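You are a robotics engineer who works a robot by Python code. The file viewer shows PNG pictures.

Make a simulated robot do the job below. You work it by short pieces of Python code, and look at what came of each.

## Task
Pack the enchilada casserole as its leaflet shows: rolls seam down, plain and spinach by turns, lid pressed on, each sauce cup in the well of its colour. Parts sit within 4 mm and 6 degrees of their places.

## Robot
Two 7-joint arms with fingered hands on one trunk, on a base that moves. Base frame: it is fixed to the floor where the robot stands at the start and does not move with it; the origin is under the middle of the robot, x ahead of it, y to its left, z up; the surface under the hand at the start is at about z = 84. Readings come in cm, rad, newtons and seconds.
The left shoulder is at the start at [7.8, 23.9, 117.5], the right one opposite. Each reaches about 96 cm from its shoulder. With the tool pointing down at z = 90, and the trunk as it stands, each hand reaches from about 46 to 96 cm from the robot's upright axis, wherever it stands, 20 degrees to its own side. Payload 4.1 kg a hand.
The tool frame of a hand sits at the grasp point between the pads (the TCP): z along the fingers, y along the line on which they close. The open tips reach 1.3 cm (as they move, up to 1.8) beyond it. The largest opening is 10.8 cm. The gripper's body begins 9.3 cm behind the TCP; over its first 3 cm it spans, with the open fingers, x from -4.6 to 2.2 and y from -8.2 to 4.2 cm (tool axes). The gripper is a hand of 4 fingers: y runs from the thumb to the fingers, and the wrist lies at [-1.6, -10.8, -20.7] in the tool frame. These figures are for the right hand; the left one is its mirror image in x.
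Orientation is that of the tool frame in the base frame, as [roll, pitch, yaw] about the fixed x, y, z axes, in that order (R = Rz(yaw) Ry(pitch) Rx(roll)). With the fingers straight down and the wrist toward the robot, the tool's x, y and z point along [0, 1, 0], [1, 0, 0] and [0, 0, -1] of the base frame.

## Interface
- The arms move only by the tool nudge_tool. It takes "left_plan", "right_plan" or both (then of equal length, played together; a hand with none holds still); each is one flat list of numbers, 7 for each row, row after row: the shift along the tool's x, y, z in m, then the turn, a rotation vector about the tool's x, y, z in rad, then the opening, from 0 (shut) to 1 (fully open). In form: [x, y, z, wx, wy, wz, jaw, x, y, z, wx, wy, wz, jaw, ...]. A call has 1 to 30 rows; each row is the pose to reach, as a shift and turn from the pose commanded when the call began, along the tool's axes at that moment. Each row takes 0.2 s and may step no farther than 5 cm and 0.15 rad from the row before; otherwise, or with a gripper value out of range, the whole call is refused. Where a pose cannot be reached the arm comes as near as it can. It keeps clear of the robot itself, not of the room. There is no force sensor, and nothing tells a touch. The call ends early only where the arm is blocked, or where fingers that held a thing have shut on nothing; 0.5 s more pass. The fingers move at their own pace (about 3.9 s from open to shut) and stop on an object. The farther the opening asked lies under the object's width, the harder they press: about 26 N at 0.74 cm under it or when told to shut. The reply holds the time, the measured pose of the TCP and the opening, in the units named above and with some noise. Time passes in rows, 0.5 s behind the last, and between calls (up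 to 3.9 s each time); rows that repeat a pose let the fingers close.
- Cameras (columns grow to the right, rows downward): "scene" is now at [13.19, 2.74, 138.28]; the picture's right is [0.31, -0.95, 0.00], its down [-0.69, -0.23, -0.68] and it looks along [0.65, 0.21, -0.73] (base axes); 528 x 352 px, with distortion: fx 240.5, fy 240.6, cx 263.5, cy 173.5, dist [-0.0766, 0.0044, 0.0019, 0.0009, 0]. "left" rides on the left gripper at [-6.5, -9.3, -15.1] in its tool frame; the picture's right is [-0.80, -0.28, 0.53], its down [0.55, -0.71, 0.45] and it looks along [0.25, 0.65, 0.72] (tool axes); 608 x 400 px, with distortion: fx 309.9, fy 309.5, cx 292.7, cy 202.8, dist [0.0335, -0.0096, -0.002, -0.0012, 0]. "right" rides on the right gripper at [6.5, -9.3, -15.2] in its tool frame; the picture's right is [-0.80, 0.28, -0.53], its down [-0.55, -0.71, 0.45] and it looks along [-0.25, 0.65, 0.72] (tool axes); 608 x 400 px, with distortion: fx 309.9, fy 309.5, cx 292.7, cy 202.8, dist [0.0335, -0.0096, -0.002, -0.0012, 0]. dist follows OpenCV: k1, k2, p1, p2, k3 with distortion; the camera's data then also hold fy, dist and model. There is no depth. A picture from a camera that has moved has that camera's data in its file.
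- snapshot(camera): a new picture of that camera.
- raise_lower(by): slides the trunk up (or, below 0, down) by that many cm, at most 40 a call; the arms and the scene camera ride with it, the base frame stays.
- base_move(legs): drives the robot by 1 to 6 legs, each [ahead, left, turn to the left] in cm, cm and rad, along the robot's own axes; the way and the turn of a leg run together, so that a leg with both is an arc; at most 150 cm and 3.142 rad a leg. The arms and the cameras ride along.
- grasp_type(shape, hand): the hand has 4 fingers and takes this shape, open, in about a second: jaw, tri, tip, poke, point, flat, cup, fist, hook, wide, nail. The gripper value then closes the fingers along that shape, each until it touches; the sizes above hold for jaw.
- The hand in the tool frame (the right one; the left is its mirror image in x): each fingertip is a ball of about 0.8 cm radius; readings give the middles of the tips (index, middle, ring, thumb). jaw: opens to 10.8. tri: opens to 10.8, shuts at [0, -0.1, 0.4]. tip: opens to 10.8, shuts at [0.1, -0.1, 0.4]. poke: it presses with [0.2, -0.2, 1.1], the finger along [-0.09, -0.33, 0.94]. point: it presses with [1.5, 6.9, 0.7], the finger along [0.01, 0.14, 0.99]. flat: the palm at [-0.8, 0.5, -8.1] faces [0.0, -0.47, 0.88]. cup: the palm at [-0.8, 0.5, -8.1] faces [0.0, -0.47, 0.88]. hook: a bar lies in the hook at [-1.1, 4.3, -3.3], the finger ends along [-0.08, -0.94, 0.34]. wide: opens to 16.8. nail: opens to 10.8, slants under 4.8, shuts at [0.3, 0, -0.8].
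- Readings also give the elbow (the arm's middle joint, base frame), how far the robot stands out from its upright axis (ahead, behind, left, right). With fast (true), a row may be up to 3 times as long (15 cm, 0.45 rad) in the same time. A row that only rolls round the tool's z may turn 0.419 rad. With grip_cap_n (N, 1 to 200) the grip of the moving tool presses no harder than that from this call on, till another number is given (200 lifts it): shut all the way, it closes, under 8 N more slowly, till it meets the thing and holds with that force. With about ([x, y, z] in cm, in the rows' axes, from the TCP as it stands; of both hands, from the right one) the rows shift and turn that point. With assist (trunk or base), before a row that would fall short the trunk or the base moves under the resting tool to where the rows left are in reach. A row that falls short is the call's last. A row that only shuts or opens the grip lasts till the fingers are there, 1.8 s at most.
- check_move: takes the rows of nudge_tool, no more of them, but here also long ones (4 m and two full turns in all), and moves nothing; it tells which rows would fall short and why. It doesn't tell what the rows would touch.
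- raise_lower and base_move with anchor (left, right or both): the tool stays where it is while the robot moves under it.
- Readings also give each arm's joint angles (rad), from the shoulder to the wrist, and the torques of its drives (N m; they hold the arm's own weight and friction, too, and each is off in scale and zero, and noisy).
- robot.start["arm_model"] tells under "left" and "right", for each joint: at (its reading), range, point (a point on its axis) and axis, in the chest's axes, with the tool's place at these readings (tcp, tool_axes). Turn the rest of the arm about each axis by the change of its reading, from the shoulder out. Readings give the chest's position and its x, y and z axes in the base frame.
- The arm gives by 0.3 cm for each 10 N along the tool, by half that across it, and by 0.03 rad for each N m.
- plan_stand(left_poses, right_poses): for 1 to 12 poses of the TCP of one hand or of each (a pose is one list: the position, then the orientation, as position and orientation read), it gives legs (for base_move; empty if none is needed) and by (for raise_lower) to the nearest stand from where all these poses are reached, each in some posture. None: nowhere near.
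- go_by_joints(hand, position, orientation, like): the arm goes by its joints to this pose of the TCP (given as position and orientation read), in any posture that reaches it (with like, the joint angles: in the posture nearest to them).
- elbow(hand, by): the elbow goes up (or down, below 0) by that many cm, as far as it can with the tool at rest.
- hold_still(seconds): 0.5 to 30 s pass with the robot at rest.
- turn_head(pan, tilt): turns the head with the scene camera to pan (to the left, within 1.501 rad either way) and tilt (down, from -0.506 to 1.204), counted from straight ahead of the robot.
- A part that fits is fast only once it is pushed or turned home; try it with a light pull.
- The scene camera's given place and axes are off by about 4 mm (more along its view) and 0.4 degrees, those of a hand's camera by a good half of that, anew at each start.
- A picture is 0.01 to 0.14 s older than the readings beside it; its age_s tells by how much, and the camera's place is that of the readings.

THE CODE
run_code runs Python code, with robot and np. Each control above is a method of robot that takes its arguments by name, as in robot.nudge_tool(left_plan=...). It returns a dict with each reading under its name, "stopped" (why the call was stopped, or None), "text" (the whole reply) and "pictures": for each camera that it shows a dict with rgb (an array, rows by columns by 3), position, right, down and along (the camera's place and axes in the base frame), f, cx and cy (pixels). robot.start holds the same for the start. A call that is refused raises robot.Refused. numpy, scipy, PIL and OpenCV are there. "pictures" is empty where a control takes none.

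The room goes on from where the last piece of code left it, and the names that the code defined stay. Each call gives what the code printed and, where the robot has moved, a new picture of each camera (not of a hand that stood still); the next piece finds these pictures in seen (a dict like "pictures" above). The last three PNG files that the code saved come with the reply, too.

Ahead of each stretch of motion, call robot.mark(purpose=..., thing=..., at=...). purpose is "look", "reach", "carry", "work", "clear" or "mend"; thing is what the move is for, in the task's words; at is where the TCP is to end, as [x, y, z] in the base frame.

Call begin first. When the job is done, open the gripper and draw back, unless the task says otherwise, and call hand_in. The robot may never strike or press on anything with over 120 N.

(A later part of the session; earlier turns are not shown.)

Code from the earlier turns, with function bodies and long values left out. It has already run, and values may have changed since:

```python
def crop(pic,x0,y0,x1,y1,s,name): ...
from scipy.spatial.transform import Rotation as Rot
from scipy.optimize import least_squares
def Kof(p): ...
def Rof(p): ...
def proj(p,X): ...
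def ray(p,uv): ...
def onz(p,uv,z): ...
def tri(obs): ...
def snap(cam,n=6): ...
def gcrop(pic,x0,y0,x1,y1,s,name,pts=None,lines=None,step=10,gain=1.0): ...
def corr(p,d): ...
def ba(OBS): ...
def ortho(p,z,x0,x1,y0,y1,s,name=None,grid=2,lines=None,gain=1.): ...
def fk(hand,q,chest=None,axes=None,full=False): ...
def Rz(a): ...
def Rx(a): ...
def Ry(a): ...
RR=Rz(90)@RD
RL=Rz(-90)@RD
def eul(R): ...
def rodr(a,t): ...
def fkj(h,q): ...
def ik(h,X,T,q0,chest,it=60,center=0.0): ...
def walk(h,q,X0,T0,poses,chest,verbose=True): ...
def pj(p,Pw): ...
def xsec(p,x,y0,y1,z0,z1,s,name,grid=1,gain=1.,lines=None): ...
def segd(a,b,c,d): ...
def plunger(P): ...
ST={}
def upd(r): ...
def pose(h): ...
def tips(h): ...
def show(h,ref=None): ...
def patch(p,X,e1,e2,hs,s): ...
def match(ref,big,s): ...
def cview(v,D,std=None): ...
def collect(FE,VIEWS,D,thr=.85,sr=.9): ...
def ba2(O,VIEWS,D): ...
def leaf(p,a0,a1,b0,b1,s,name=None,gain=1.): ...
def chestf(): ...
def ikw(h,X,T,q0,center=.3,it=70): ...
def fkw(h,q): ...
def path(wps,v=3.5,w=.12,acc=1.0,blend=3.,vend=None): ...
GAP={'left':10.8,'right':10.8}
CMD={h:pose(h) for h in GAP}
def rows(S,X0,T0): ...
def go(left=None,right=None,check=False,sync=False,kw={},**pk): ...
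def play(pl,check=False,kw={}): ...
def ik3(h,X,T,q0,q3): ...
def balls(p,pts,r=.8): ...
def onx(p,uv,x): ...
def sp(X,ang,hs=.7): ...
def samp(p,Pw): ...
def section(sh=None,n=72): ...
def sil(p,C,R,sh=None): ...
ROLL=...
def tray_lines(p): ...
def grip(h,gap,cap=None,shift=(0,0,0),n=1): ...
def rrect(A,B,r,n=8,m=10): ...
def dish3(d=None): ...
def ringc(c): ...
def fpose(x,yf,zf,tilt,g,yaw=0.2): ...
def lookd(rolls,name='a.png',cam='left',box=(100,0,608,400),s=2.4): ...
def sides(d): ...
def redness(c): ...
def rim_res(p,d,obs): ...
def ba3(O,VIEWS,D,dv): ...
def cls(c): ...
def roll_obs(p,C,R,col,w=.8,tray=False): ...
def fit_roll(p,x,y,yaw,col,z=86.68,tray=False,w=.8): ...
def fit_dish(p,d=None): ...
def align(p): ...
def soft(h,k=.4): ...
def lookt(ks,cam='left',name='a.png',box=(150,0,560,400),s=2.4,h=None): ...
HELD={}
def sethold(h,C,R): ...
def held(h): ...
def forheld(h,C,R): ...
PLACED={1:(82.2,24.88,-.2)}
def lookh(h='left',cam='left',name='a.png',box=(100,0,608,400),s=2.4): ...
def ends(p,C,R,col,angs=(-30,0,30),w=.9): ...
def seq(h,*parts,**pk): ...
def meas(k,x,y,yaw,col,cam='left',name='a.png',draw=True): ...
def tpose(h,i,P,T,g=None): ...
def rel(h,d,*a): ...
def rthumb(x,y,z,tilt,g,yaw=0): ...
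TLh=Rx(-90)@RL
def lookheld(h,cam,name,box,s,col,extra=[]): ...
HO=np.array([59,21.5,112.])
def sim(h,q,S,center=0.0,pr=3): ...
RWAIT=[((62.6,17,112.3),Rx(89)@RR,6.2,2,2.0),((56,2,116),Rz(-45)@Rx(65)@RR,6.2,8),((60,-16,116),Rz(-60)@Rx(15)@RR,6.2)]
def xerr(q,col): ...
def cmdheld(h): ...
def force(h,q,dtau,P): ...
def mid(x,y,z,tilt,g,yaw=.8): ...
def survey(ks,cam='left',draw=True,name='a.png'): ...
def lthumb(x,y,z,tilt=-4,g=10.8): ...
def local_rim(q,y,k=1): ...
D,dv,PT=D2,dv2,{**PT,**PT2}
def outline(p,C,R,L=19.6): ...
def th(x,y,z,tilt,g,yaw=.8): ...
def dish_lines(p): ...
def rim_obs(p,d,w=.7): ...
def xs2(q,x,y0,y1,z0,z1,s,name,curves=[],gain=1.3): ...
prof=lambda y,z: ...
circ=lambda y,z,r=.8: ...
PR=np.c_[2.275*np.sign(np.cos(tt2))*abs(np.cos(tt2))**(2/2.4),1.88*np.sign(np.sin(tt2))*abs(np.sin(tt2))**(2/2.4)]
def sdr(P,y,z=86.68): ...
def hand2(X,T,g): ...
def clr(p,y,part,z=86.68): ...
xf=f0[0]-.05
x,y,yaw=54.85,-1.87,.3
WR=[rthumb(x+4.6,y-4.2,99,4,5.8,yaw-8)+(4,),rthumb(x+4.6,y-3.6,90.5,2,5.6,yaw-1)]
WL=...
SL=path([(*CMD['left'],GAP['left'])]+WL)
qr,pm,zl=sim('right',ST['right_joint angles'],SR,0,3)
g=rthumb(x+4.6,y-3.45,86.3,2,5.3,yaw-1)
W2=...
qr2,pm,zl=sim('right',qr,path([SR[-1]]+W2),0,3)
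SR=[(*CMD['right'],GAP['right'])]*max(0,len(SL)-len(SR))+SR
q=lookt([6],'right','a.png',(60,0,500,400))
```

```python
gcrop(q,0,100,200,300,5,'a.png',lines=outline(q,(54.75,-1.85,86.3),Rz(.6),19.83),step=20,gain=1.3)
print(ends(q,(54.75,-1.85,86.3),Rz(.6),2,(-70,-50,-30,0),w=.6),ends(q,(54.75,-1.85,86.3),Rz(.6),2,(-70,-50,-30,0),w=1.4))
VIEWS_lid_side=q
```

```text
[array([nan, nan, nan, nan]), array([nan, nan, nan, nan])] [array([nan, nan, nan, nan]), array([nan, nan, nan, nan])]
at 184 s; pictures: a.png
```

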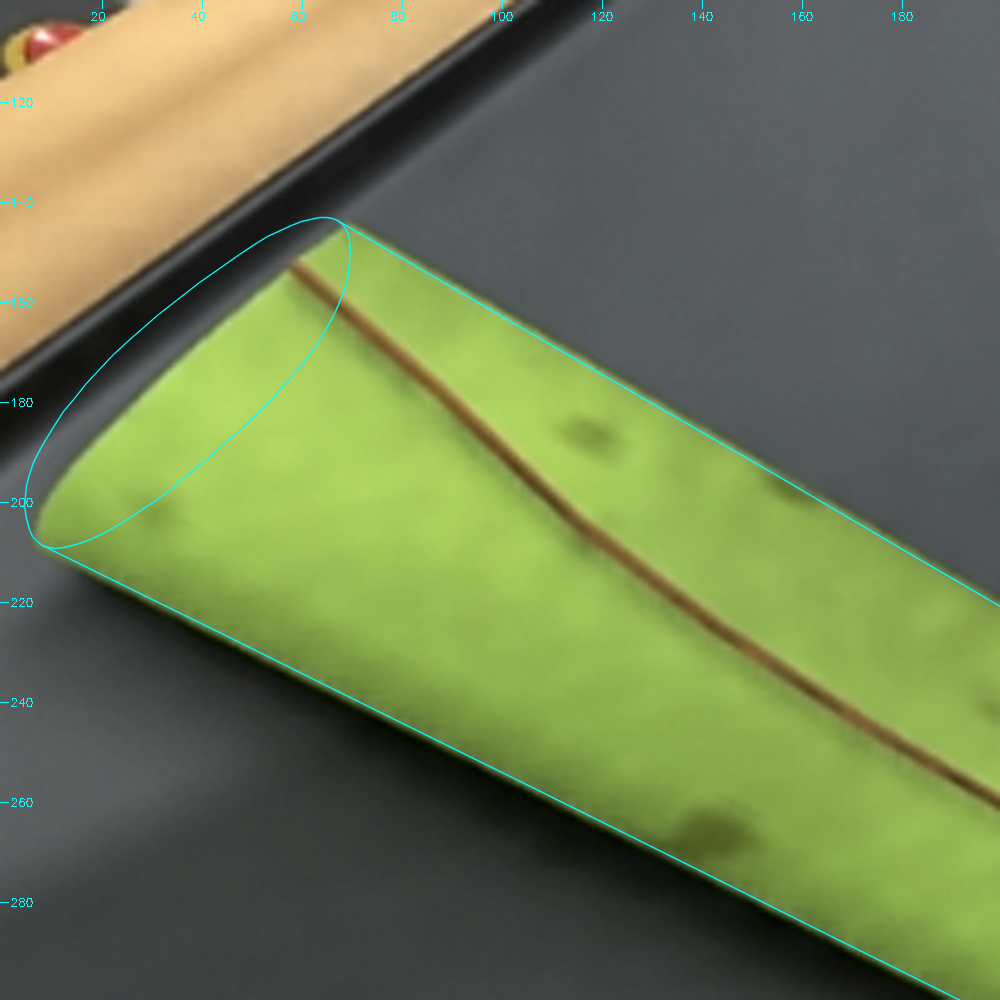

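```python
x,y,yaw=ROLL[6]=[54.8,-1.85,.6]
play({'right':seq('right',[rthumb(x+4.6,y-3.42,86.3,2,5.3,yaw-1)],('g',0,1))},kw=dict(grip_cap_n=24))
show('right');print(tips('right'))
sethold('right',(x,y,86.3),Rz(yaw))
robot.mark(purpose='carry',thing='spinach roll, to turn it seam down from hand to hand',at=[63.3,21.1,112])
go(right=[forheld('right',(x,y+.2,89.0),Rz(yaw))+(0,1.0)])
show('right')
q=lookheld('right','right','a.png',(0,50,420,400),2.5,2);C,R=held('right');print(C,fit_roll(q,C[0],C[1],yaw,2,C[2],True,.8))
q3=lookheld('right','scene','b.png',(250,140,360,260),7,2)
```

```text
rows 5
["right joints allow a turn about the tool's z of: [2.618, -2.967]"]
right t 186.7 X [59.07 -1.77 86.58] rot [ 2.15 -0.12 -0.49] gap 3.69 
  q [0.923, 0.892, -1.23, 1.946, 1.6, -0.866, -0.738] elbow [35.49, -36.11, 115.92] 
  tau [17.02, 9.55, 9.39, 5.05, -0.23, 0.37, -0.33] chest [10.87, 17.76, 127.96] 
  tips [[0.77, 2.54, 0.41], [-0.88, 2.66, 0.34], [-2.82, 2.7, -0.02], [-0.21, -3.0, 0.32]]
[[58.32  0.79 86.26]
 [59.97  0.89 86.34]
 [61.91  0.9  86.71]
 [59.26 -4.76 86.15]]
rows 4
["right joints allow a turn about the tool's z of: [2.269, -2.967]"]
right t 188.0 X [59.12 -1.64 89.21] rot [ 2.15 -0.24 -0.6 ] gap 3.7 
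  q [0.951, 0.913, -1.208, 1.988, 1.614, -0.887, -0.698] elbow [35.89, -36.18, 117.56] 
  tau [16.42, 8.7, 10.14, 4.65, -0.15, 0.43, -0.35] chest [10.89, 17.75, 127.96] 
  tips [[0.77, 2.54, 0.41], [-1.08, 2.74, 0.4], [-2.82, 2.7, -0.02], [-0.21, -3.0, 0.32]]
[54.85 -1.71 88.92] ['L edge: y -1.79 yaw 0.8 n29 x[-8.5,5.5] mad 0.01', 'R edge: y -1.81 yaw 0.0 n27 x[-8.5,6.5] mad 0.00']
at 188 s; pictures: scene, right, left, a.png, b.png
```

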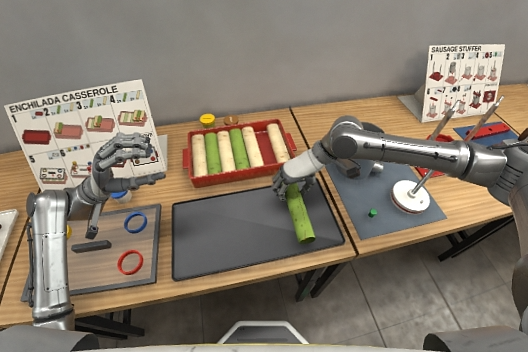

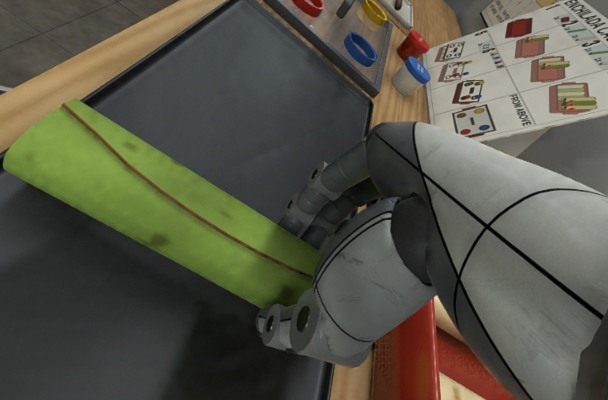

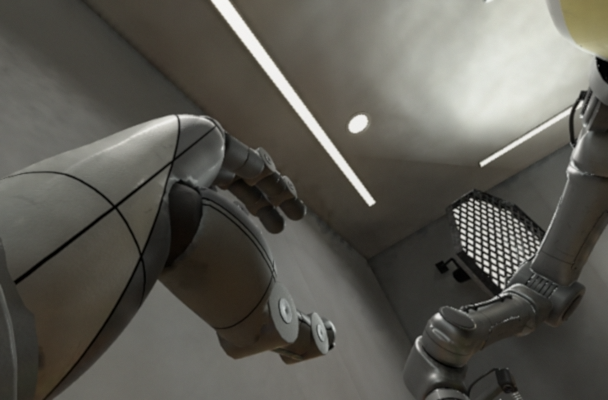

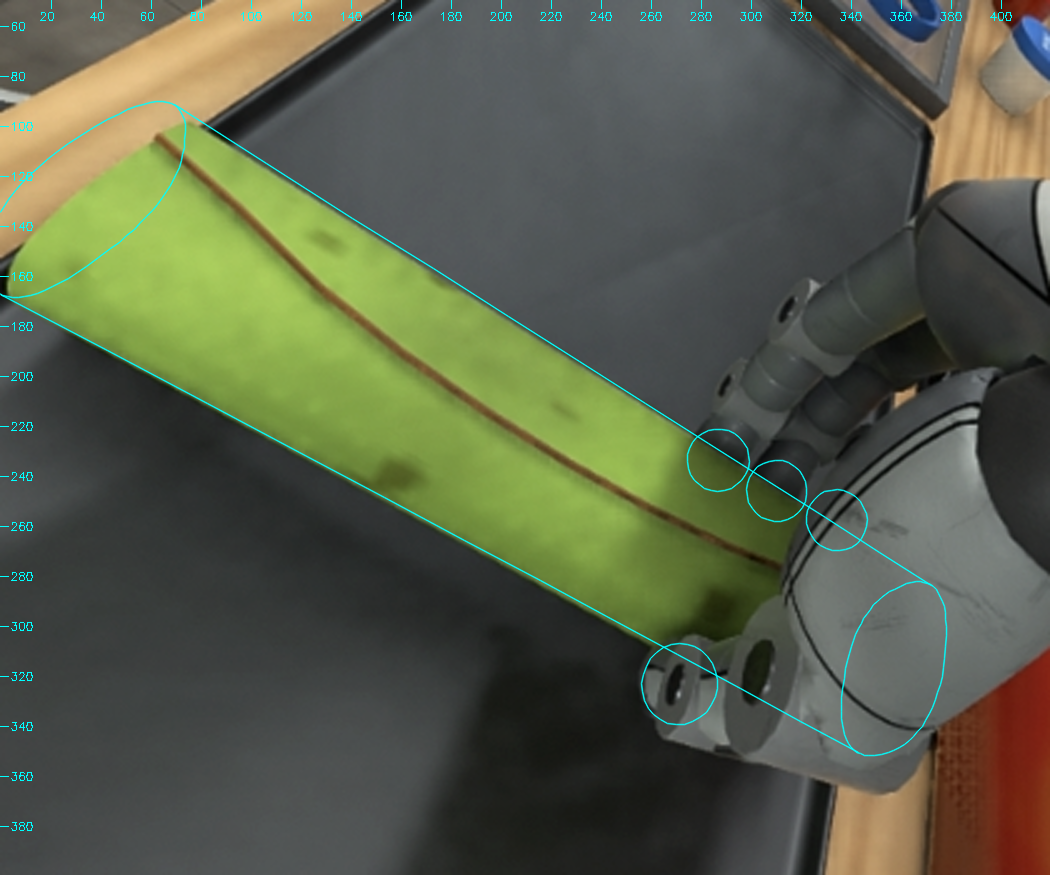

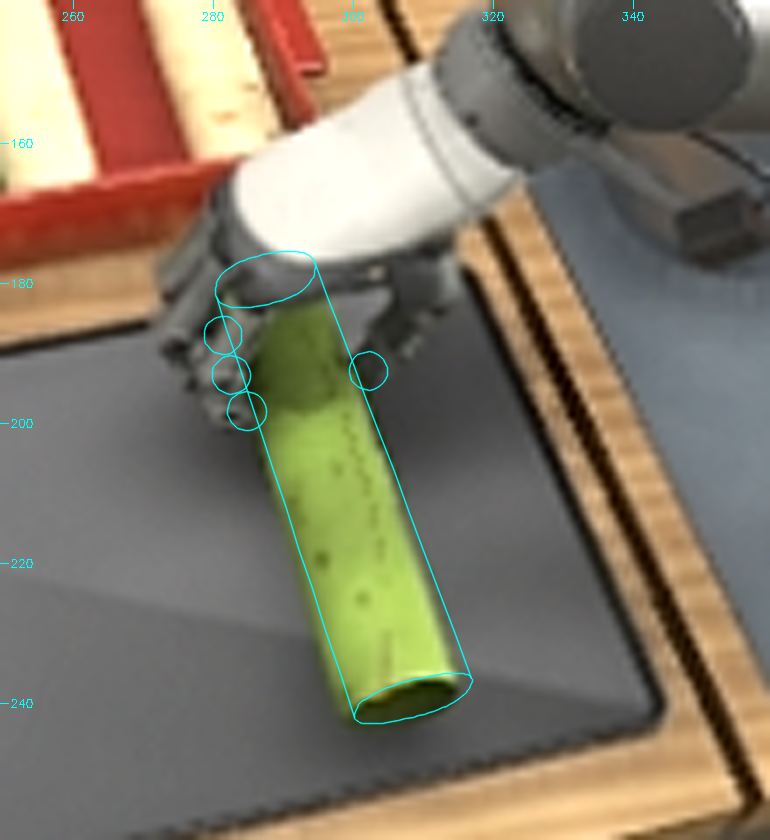

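```python
go(right=[forheld('right',(55.3,7,95.5),Rx(20))+(6,),forheld('right',HO,Rx(90))])
show('right')
q=lookheld('right','right','a.png',(0,50,420,400),2.5,2);C,R=held('right');print(C)
q3=lookheld('right','scene','b.png',(100,90,300,260),5,2)
ql=lookheld('right','left','c.png',(150,100,608,400),2.4,2)
```

```text
rows 17
["right joints allow a turn about the tool's z of: [4.538, -2.269]"]
right t 191.9 X [ 63.38  21.24 112.08] rot [91.87  1.1  -0.81] gap 3.69 
  q [0.524, 0.136, -0.391, 1.553, 2.515, -1.045, -1.47] elbow [33.79, -13.74, 96.33] 
  tau [15.36, -0.03, 4.16, 10.77, 1.76, -0.04, -0.26] chest [10.73, 17.94, 127.96] 
  tips [[0.9, 2.61, 0.48], [-0.85, 2.68, 0.41], [-2.65, 2.71, 0.02], [-0.21, -3.0, 0.32]]
[ 59.11  21.5  112.05]
at 192 s; pictures: scene, right, left, a.png, b.png, c.png
```

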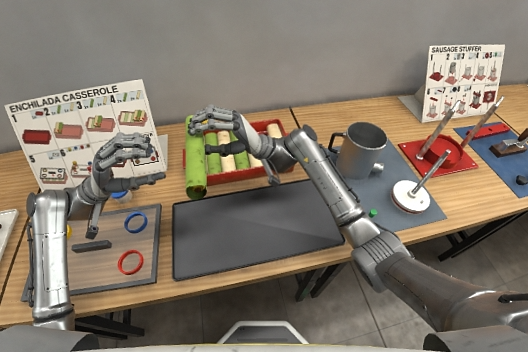

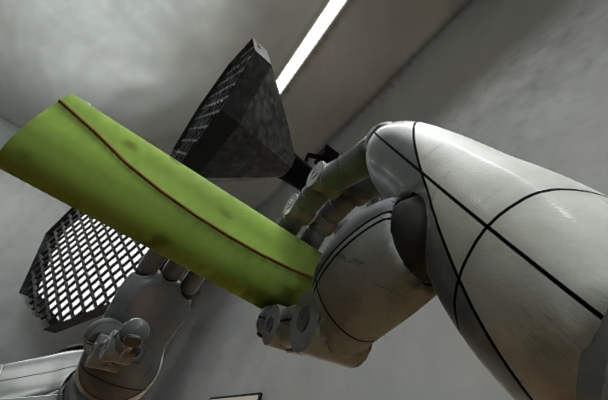

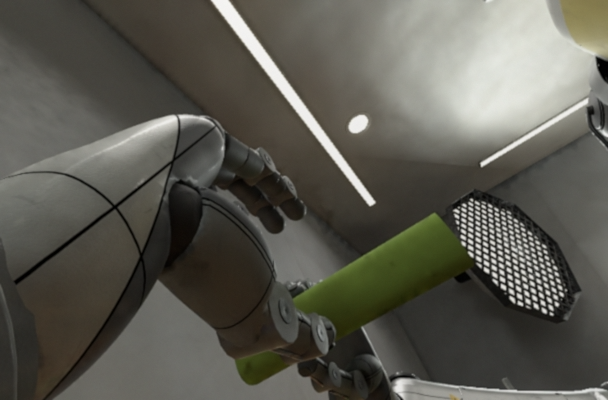

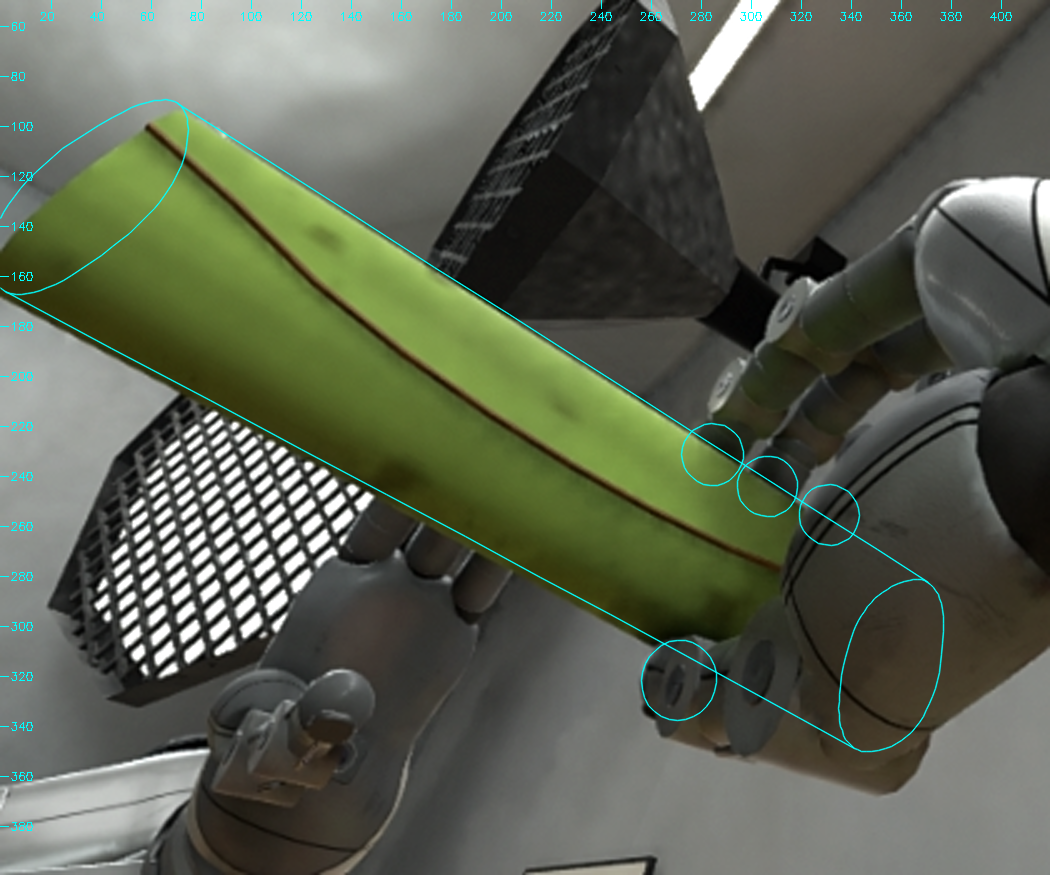

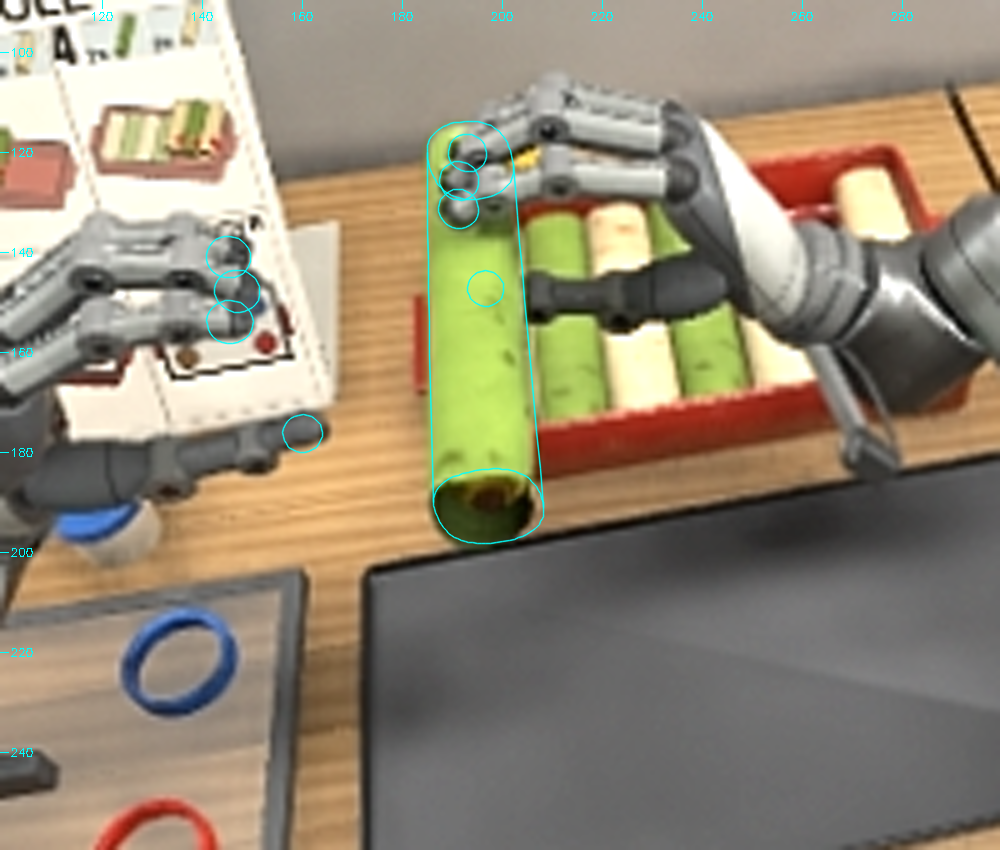

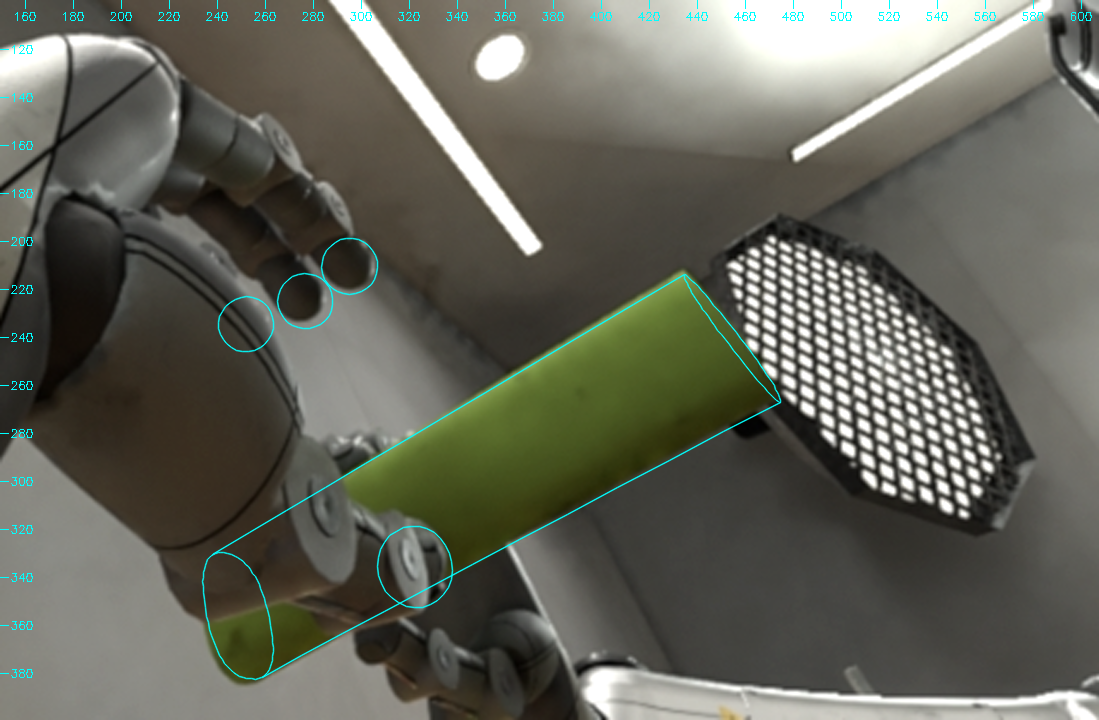

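```python
from scipy.spatial import ConvexHull
from scipy.ndimage import map_coordinates, gaussian_filter
def greenness(q):
    c=q['rgb'].astype(float);return c[...,1]-.55*c[...,0]-.5*c[...,2]
def hull_px(q,C,R,L):
    P=np.r_[np.c_[np.full(120,-L/2),PR[::2]],np.c_[np.full(120,L/2),PR[::2]]]@R.T+C
    uv=np.array(pj(q,P)).T;h=ConvexHull(uv);return uv[h.vertices],h.equations
def gedges(q,C,R,L,w=8):
    V,eq=hull_px(q,C,R,L);V=np.r_[V,V[:1]];s=np.r_[0,np.cumsum(np.linalg.norm(np.diff(V,axis=0),axis=1))]
    ss=np.arange(0,s[-1],3.);f=lambda t:np.c_[np.interp(t%s[-1],s,V[:,0]),np.interp(t%s[-1],s,V[:,1])]
    P=f(ss);t=f(ss+1)-f(ss-1);n=np.c_[t[:,1],-t[:,0]];n/=np.linalg.norm(n,axis=1)[:,None];n*=np.sign(((P-V.mean(0))*n).sum(1))[:,None]
    G=greenness(q);H,W_=G.shape;us=np.linspace(-w,w,int(8*w)+1);out=[]
    for p,m in zip(P,n):
        U=p+us[:,None]*m
        if U.min()<1 or U[:,0].max()>W_-2 or U[:,1].max()>H-2: continue
        g=map_coordinates(G,U.T[::-1],order=1);a=g[:6].mean();b=g[-6:].mean()
        if a<10 or a-b<10 or b>.35*a: continue
        j=np.where(g>(a+b)/2)[0].max()
        c=np.array([map_coordinates(q['rgb'][...,k].astype(float),U.T[::-1],order=3,prefilter=False) for k in range(3)]).T
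        d=np.r_[0,np.linalg.norm(c[2:]-c[:-2],axis=1),0];lo,hi=max(0,j-7),min(len(us),j+9);ww=np.maximum(d[lo:hi]-.5*d[lo:hi].max(),0)
        out.append(p+m*(us[lo:hi]*ww).sum()/ww.sum())
    return np.array(out).reshape(-1,2)
def fit6(qs,C,R,L=19.8,sL=.3,sroll=3,ws=(8,4)):
    C=np.array(C,float);x=np.zeros(7);mk=lambda x:(C+x[:3],Rot.from_rotvec(np.radians(x[3:6])).as_matrix()@R,L+x[6])
    for w in ws:
        E=[gedges(q,*mk(x),w if q['f']>300 else 3) for q in qs]
        def res(x):
            r=[]
            for q,e in zip(qs,E):
                if len(e): _,eq=hull_px(q,*mk(x));r.append((e@eq[:,:2].T+eq[:,2]).max(1)/.7)
            r=np.concatenate(r);r=np.sign(r)*np.sqrt(np.log1p(r*r))
            return np.r_[r,x[:3]/.5,x[3]/sroll*3,x[4:6]/5,x[6]/sL*3]
        x=least_squares(res,x,diff_step=None,x_scale=[1,1,1,10,10,10,1],jac='3-point').x
    print('n',[len(e) for e in E],'C',mk(x)[0],'drot',x[3:6],'L %.2f'%mk(x)[2],'mad %.2f'%np.median(np.abs(res(x))));return mk(x)+(E,)
C,R=held('right')
for qs in([q],[ql],[q,ql],[q,ql,q3]): F=fit6(qs,C,R)
gcrop(ql,200,150,520,400,3,'c.png',lines=outline(ql,*F[:3]),pts=F[3][1],step=20,gain=1.4)
gcrop(q,0,50,420,400,2.5,'a.png',lines=outline(q,*F[:3]),pts=F[3][0],step=20,gain=1.4)
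print(tips('right'),tips('left'),pose('left')[0],CMD['left'][0])
```

```text
n [223] C [ 59.57  21.5  111.95] drot [ 0.15 -0.04  0.12] L 19.79 mad 0.16
n [155] C [ 59.18  21.47 112.13] drot [0.07 0.87 0.69] L 19.93 mad 0.18
n [198, 156] C [ 59.16  21.67 112.04] drot [ 4.31  0.35 -0.52] L 19.87 mad 0.42
n [196, 155, 46] C [ 59.16  21.66 112.04] drot [ 4.87  0.36 -0.55] L 19.87 mad 0.45
[[ 62.53  21.63 114.72]
 [ 64.29  21.57 114.75]
 [ 66.09  21.18 114.73]
 [ 63.53  21.66 109.09]] [[ 56.95  29.98 115.74]
 [ 58.64  29.9  115.65]
 [ 60.47  30.35 115.82]
 [ 58.09  30.04 107.55]] [ 57.74  30.3  111.71] [ 57.8  30.  112. ]
at 192 s; pictures: c.png, a.png
```

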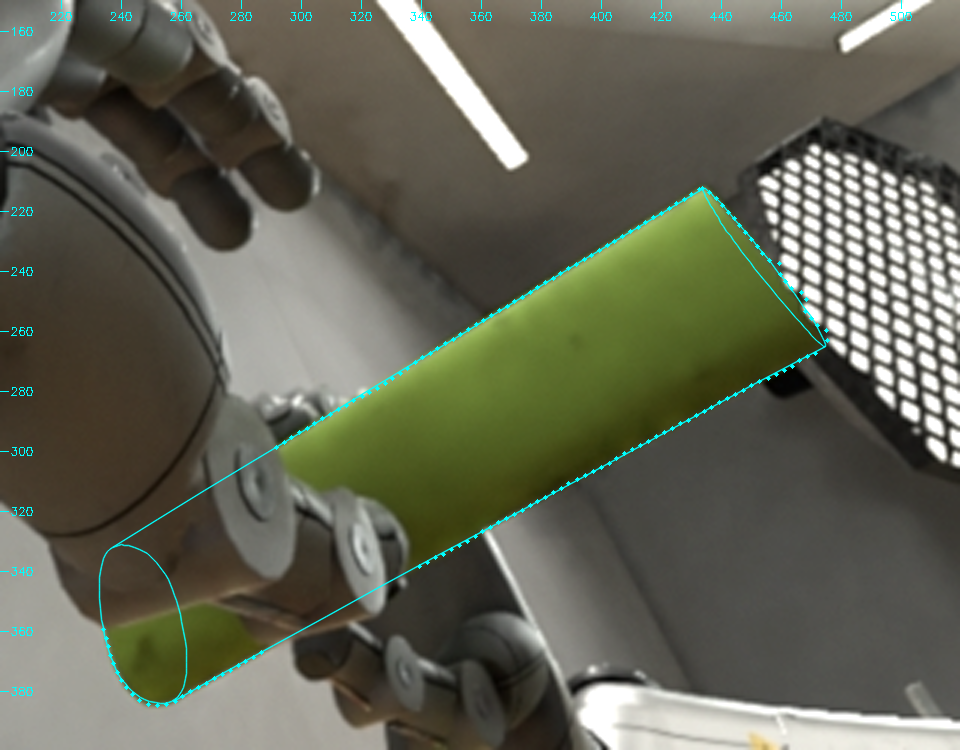

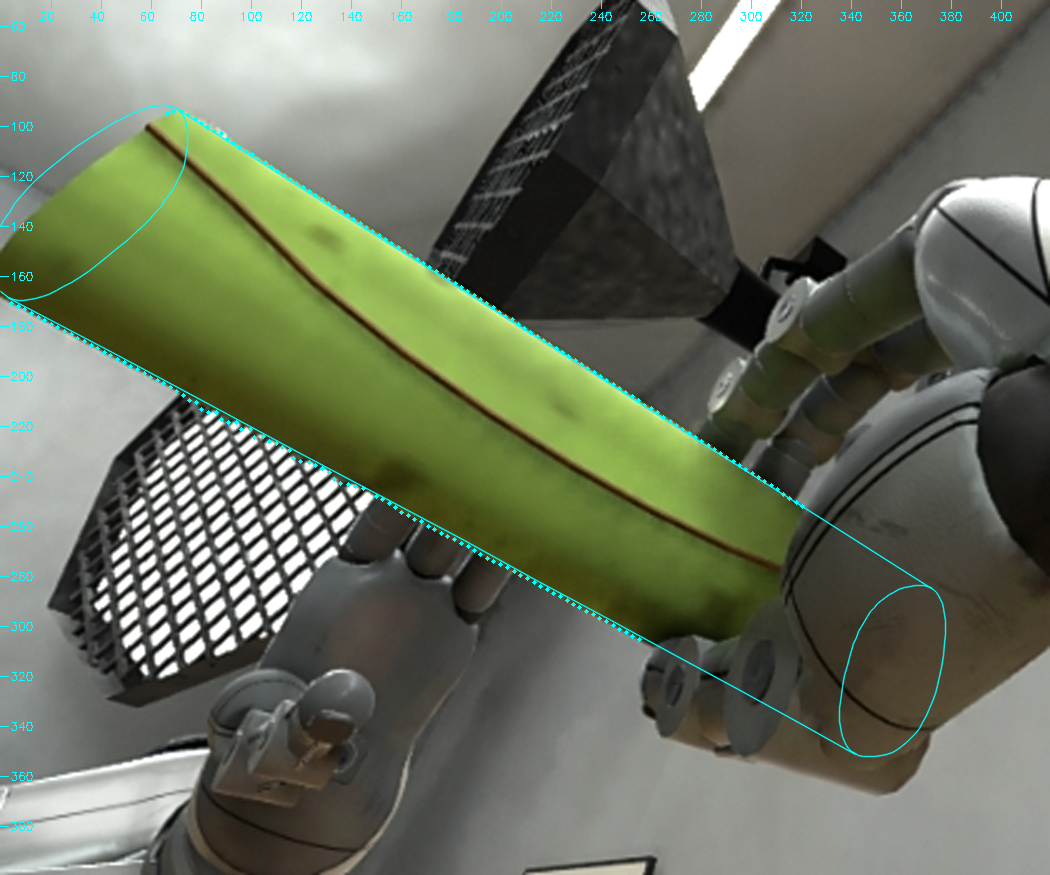

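```python
robot.mark(purpose='reach',thing='spinach roll held by the right hand',at=[58.0,22.3,112.0])
soft('left',.6)
Tl=Rz(-.5)@Rx(-90.5)@RL
go(left=[(np.array([57.95,22.3,112.05]),Tl,5.7,0,1.6)])
show('left');print(tips('left'),tips('right'))
q=corr(snap('right',4),D['right']);ql=corr(snap('left',4),D['left']);q3=corr(snap('scene',6),D['scene'])
for qs in([ql],[q,ql,q3]): F=fit6(qs,(59.16,21.62,112.),Rx(90))
tb=np.r_[tips('left'),tips('right')]
gcrop(ql,130,100,520,400,2.6,'c.png',lines=outline(ql,*F[:3])+balls(ql,tb),step=20,gain=1.4)
gcrop(q3,150,100,240,210,9,'b.png',lines=outline(q3,*F[:3])+balls(q3,tb),step=10,gain=1.1)
```

```text
rows 7
["left joints allow a turn about the tool's z of: [2.618, -1.396]"]
left t 193.8 X [ 57.89  22.29 112.11] rot [-90.62   0.36  -0.36] gap 5.76 
  q [-0.003, 0.309, 0.199, 2.084, 2.449, -1.119, -1.216] elbow [27.67, 50.98, 92.0] 
  tau [8.39, 5.9, 3.37, 6.68, 1.21, 0.53, 0.12] chest [10.76, 17.87, 127.84] 
  tips [[-0.92, 3.6, 0.35], [0.94, 3.81, 0.33], [2.81, 3.64, 0.01], [0.38, -3.72, 0.25]]
[[ 56.97  21.99 115.71]
 [ 58.83  21.99 115.92]
 [ 60.7   22.3  115.75]
 [ 58.27  22.   108.39]] [[ 62.52  21.62 114.73]
 [ 64.27  21.55 114.76]
 [ 66.07  21.16 114.74]
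 [ 63.5   21.65 109.1 ]]
n [179] C [ 59.35  21.34 112.  ] drot [1.58 0.82 0.19] L 20.13 mad 0.34
n [188, 182, 37] C [ 59.33  21.47 111.93] drot [ 2.63  0.49 -0.29] L 20.04 mad 0.37
at 194 s; pictures: scene, left, c.png, b.png
```

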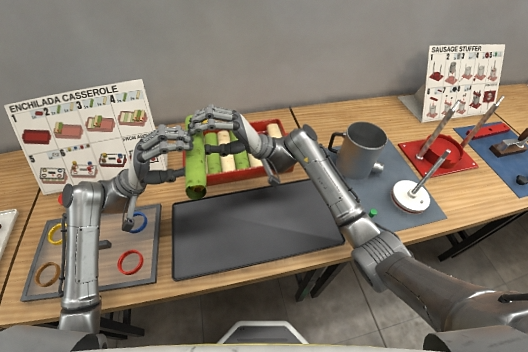

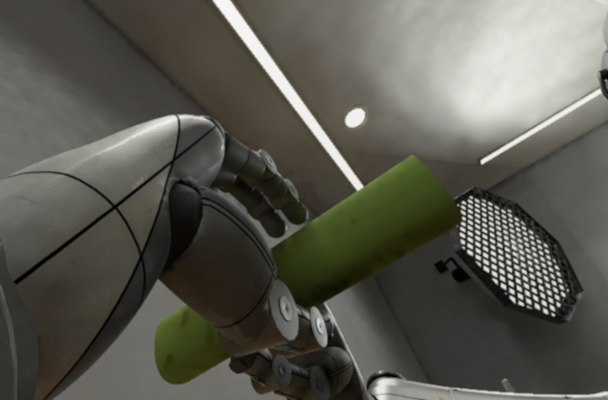

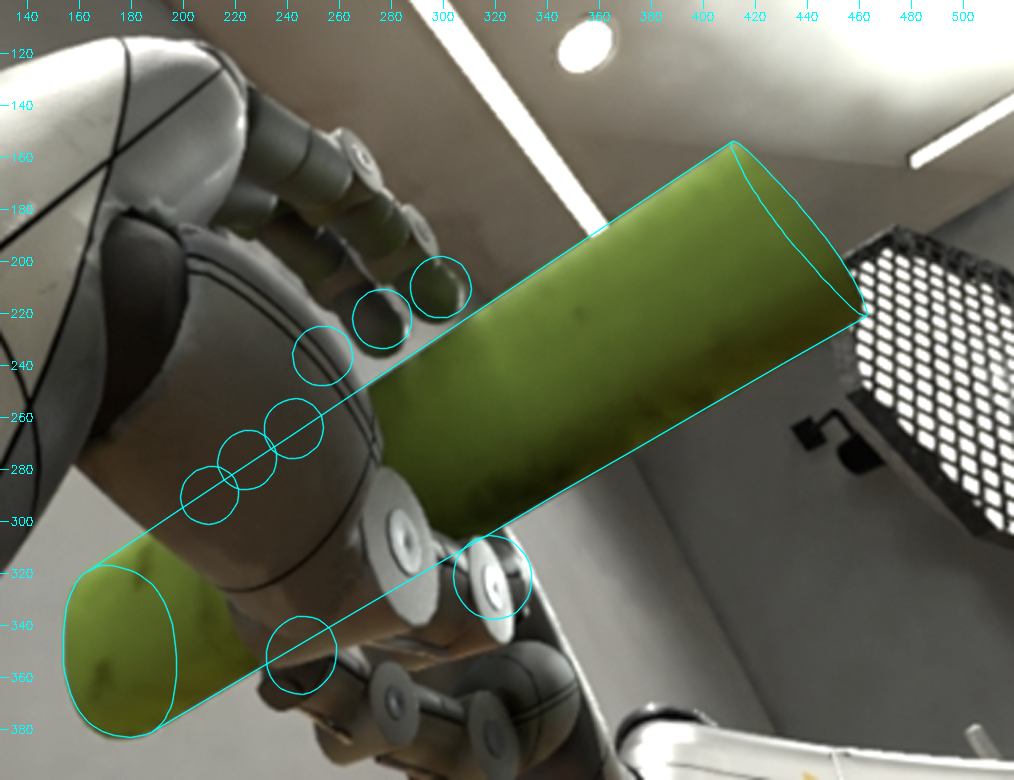

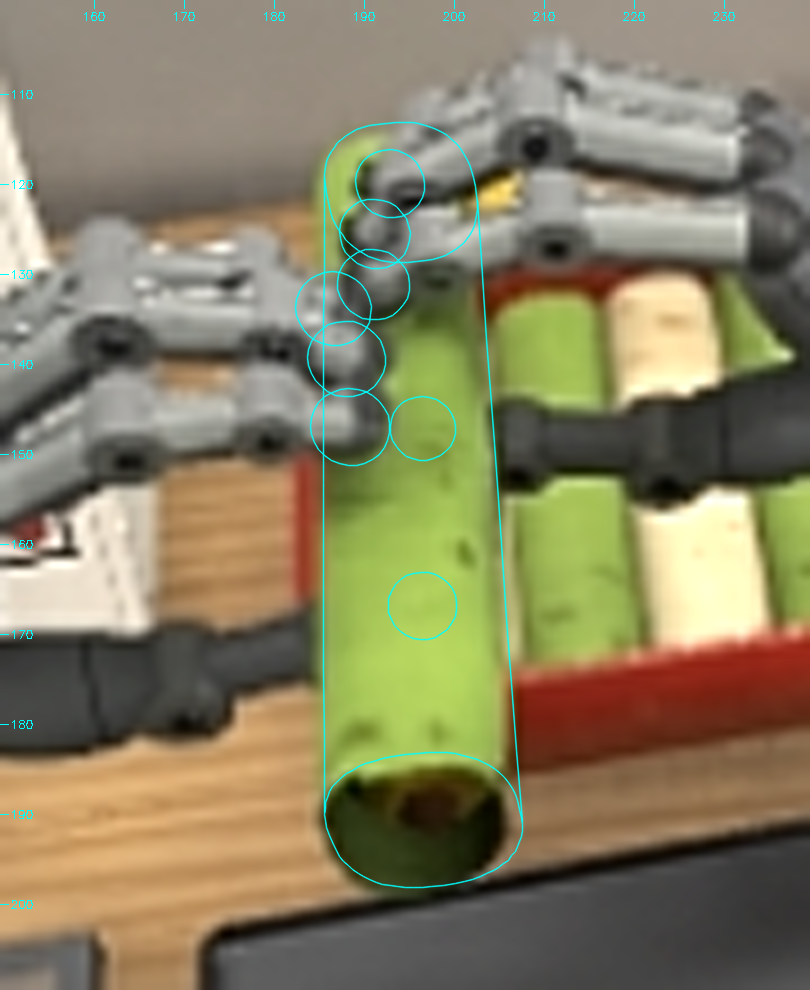

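```python
grip('left',0,18,shift=(.03,-.1,-.13))
show('left');print(tips('left'),tips('right'),ST['right_finger_gap'])
q=corr(snap('right',4),D['right']);ql=corr(snap('left',4),D['left']);q3=corr(snap('scene',6),D['scene'])
for qs in([ql],[q,ql,q3]): F=fit6(qs,(59.2,21.6,112.),Rx(90))
tb=np.r_[tips('left'),tips('right')]
gcrop(q3,150,100,240,210,9,'b.png',lines=outline(q3,*F[:3])+balls(q3,tb),step=10,gain=1.1)
cur=(*CMD['right'],6.2);qr=ST['right_joint angles']
w0=(CMD['right'][0]+[.3,-4.2,.3],CMD['right'][1],6.2,2,2.)
for nm,W in dict(old=[w0]+RWAIT[1:],
  a=[w0,((62,2,114),Rz(-20)@Rx(55)@RR,6.2,8),((63,-13,113),Rz(-50)@Rx(15)@RR,6.2)],
  b=[w0,((63,2,112),Rz(-10)@Rx(45)@RR,6.2,8),((64,-12,111),Rz(-45)@Rx(10)@RR,6.2)],
  c=[w0,((60,2,114),Rz(-30)@Rx(55)@RR,6.2,8),((62,-14,113),Rz(-60)@Rx(15)@RR,6.2)],
  ).items():
    print(nm,sim('right',qr,path([cur]+W),0,4))
```

```text
rows 1
["left joints allow a turn about the tool's z of: [2.618, -1.396]"]
left t 194.5 X [ 58.    22.19 112.02] rot [-90.56   0.23  -0.22] gap 4.55 
  q [-0.003, 0.307, 0.197, 2.082, 2.447, -1.121, -1.218] elbow [27.57, 50.79, 91.56] 
  tau [8.35, 6.34, 3.45, 7.0, 1.38, 0.47, 0.17] chest [10.76, 17.87, 127.84] 
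  tips [[-0.87, 2.9, 0.41], [0.9, 2.88, 0.47], [2.73, 2.93, 0.06], [0.35, -3.12, 0.27]]
[[ 57.13  21.81 114.92]
 [ 58.9   21.74 114.9 ]
 [ 60.73  22.15 114.95]
 [ 58.35  21.89 108.9 ]] [[ 62.53  21.61 114.73]
 [ 64.28  21.54 114.75]
 [ 66.08  21.14 114.73]
 [ 63.51  21.64 109.09]] 3.69
n [176] C [ 59.3   21.4  112.07] drot [1.48 1.03 0.12] L 20.12 mad 0.31
n [176, 176, 38] C [ 59.26  21.53 111.99] drot [ 4.54  0.72 -0.32] L 19.99 mad 0.30
   [ 63.32  20.57 112.08] e 0.0 mg 0.34 [ 0.52  0.15 -0.38  1.57  2.52 -1.04 -1.46] elbow [ 33.44 -14.25  96.22] pl 28
   [ 62.34  14.58 112.93] e 0.0 mg 0.36 [ 0.44  0.32 -0.36  1.78  2.5  -0.88 -1.38] elbow [ 29.79 -20.4   96.07] pl 23
   [ 58.55   7.05 114.77] e 0.0 mg 0.19 [ 0.38  0.82 -0.5   2.32  2.3  -0.17 -1.15] elbow [ 22.31 -35.75 104.05] pl 20
   [ 56.91  -1.76 115.98] e 2.4 mg 0.02 [ 0.79  1.44 -0.85  2.49  2.83  0.32 -1.32] elbow [ 20.33 -45.06 127.76] pl 20
   [ 58.84 -10.76 116.  ] e 0.0 mg 0.02 [ 2.29  1.47 -2.38  2.41  2.84  0.24 -0.91] elbow [ 21.6  -38.86 150.37] pl 21
   [ 60. -16. 116.] e 10.2 mg 0.02 [ 2.58  1.25 -2.55  2.29  2.84  0.1  -0.74] elbow [ 23.29 -31.91 158.5 ] pl 27
old (array([ 2.58,  1.25, -2.55,  2.29,  2.84,  0.1 , -0.74]), np.float64(19.6), np.float64(96.1))
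   [ 63.32  20.55 112.08] e 0.0 mg 0.34 [ 0.52  0.15 -0.38  1.57  2.52 -1.04 -1.46] elbow [ 33.44 -14.26  96.22] pl 28
   [ 63.25  13.99 112.67] e 0.0 mg 0.36 [ 0.5   0.34 -0.36  1.72  2.5  -0.95 -1.34] elbow [ 31.76 -21.39  97.61] pl 21
   [ 62.33   4.53 113.65] e 0.0 mg 0.44 [ 0.57  0.84 -0.47  2.07  2.31 -0.59 -1.01] elbow [ 28.05 -36.45 108.04] pl 13
   [ 62.41  -4.17 113.59] e 0.0 mg 0.24 [ 0.93  1.34 -0.94  2.27  1.96 -0.24 -0.42] elbow [ 24.84 -44.01 127.33] pl 14
   [ 62.91 -11.69 113.09] e 0.0 mg 0.20 [ 1.27  1.49 -1.34  2.31  1.3  -0.39  0.36] elbow [ 23.32 -43.95 135.24] pl 18
   [ 63. -13. 113.] e 0.0 mg 0.20 [ 1.29  1.49 -1.34  2.31  1.29 -0.47  0.4 ] elbow [ 23.34 -43.87 135.68] pl 19
a (array([ 1.29,  1.49, -1.34,  2.31,  1.29, -0.47,  0.4 ]), np.float64(12.0), np.float64(96.2))
   [ 63.32  20.56 112.08] e 0.0 mg 0.34 [ 0.52  0.15 -0.38  1.57  2.52 -1.04 -1.46] elbow [ 33.44 -14.25  96.22] pl 28
   [ 63.47  14.4  112.28] e 0.0 mg 0.36 [ 0.53  0.33 -0.37  1.68  2.51 -0.99 -1.34] elbow [ 32.76 -21.04  98.07] pl 21
   [ 63.16   6.25 112.09] e 0.0 mg 0.52 [ 0.65  0.74 -0.48  1.91  2.34 -0.83 -1.05] elbow [ 31.93 -33.69 107.42] pl 12
   [ 63.29  -2.03 111.71] e 0.0 mg 0.42 [ 0.82  1.11 -0.68  2.1   2.07 -0.66 -0.62] elbow [ 28.96 -41.38 119.71] pl 11
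   [ 63.82  -9.44 111.18] e 0.0 mg 0.29 [ 1.01  1.32 -0.95  2.22  1.58 -0.64  0.01] elbow [ 26.6  -43.48 128.3 ] pl 16
   [ 64. -12. 111.] e 0.0 mg 0.29 [ 1.06  1.34 -0.99  2.23  1.45 -0.74  0.18] elbow [ 26.55 -43.5  129.46] pl 17
b (array([ 1.06,  1.34, -0.99,  2.23,  1.45, -0.74,  0.18]), np.float64(10.3), np.float64(96.2))
   [ 63.32  20.56 112.08] e 0.0 mg 0.34 [ 0.52  0.15 -0.38  1.57  2.52 -1.04 -1.46] elbow [ 33.44 -14.25  96.22] pl 28
   [ 62.94  14.36 112.63] e 0.0 mg 0.36 [ 0.48  0.34 -0.37  1.75  2.5  -0.91 -1.35] elbow [ 31.04 -21.07  97.04] pl 22
   [ 60.98   6.05 113.54] e 0.0 mg 0.33 [ 0.52  0.86 -0.51  2.18  2.28 -0.39 -1.02] elbow [ 26.15 -36.84 107.35] pl 16
   [ 60.58  -2.63 113.71] e 0.0 mg 0.13 [ 1.3   1.44 -1.4   2.38  2.41  0.14 -0.81] elbow [ 25.31 -43.47 134.84] pl 17
   [ 61.64 -11.08 113.18] e 0.0 mg 0.02 [ 2.26  1.31 -2.4   2.29  2.84  0.19 -0.84] elbow [ 26.84 -35.97 152.18] pl 19
   [ 62. -14. 113.] e 3.7 mg 0.02 [ 2.42  1.16 -2.55  2.26  2.84  0.2  -0.72] elbow [ 28.32 -31.21 156.88] pl 22
c (array([ 2.42,  1.16, -2.55,  2.26,  2.84,  0.2 , -0.72]), np.float64(14.9), np.float64(96.2))
at 194 s; pictures: scene, left, b.png
```

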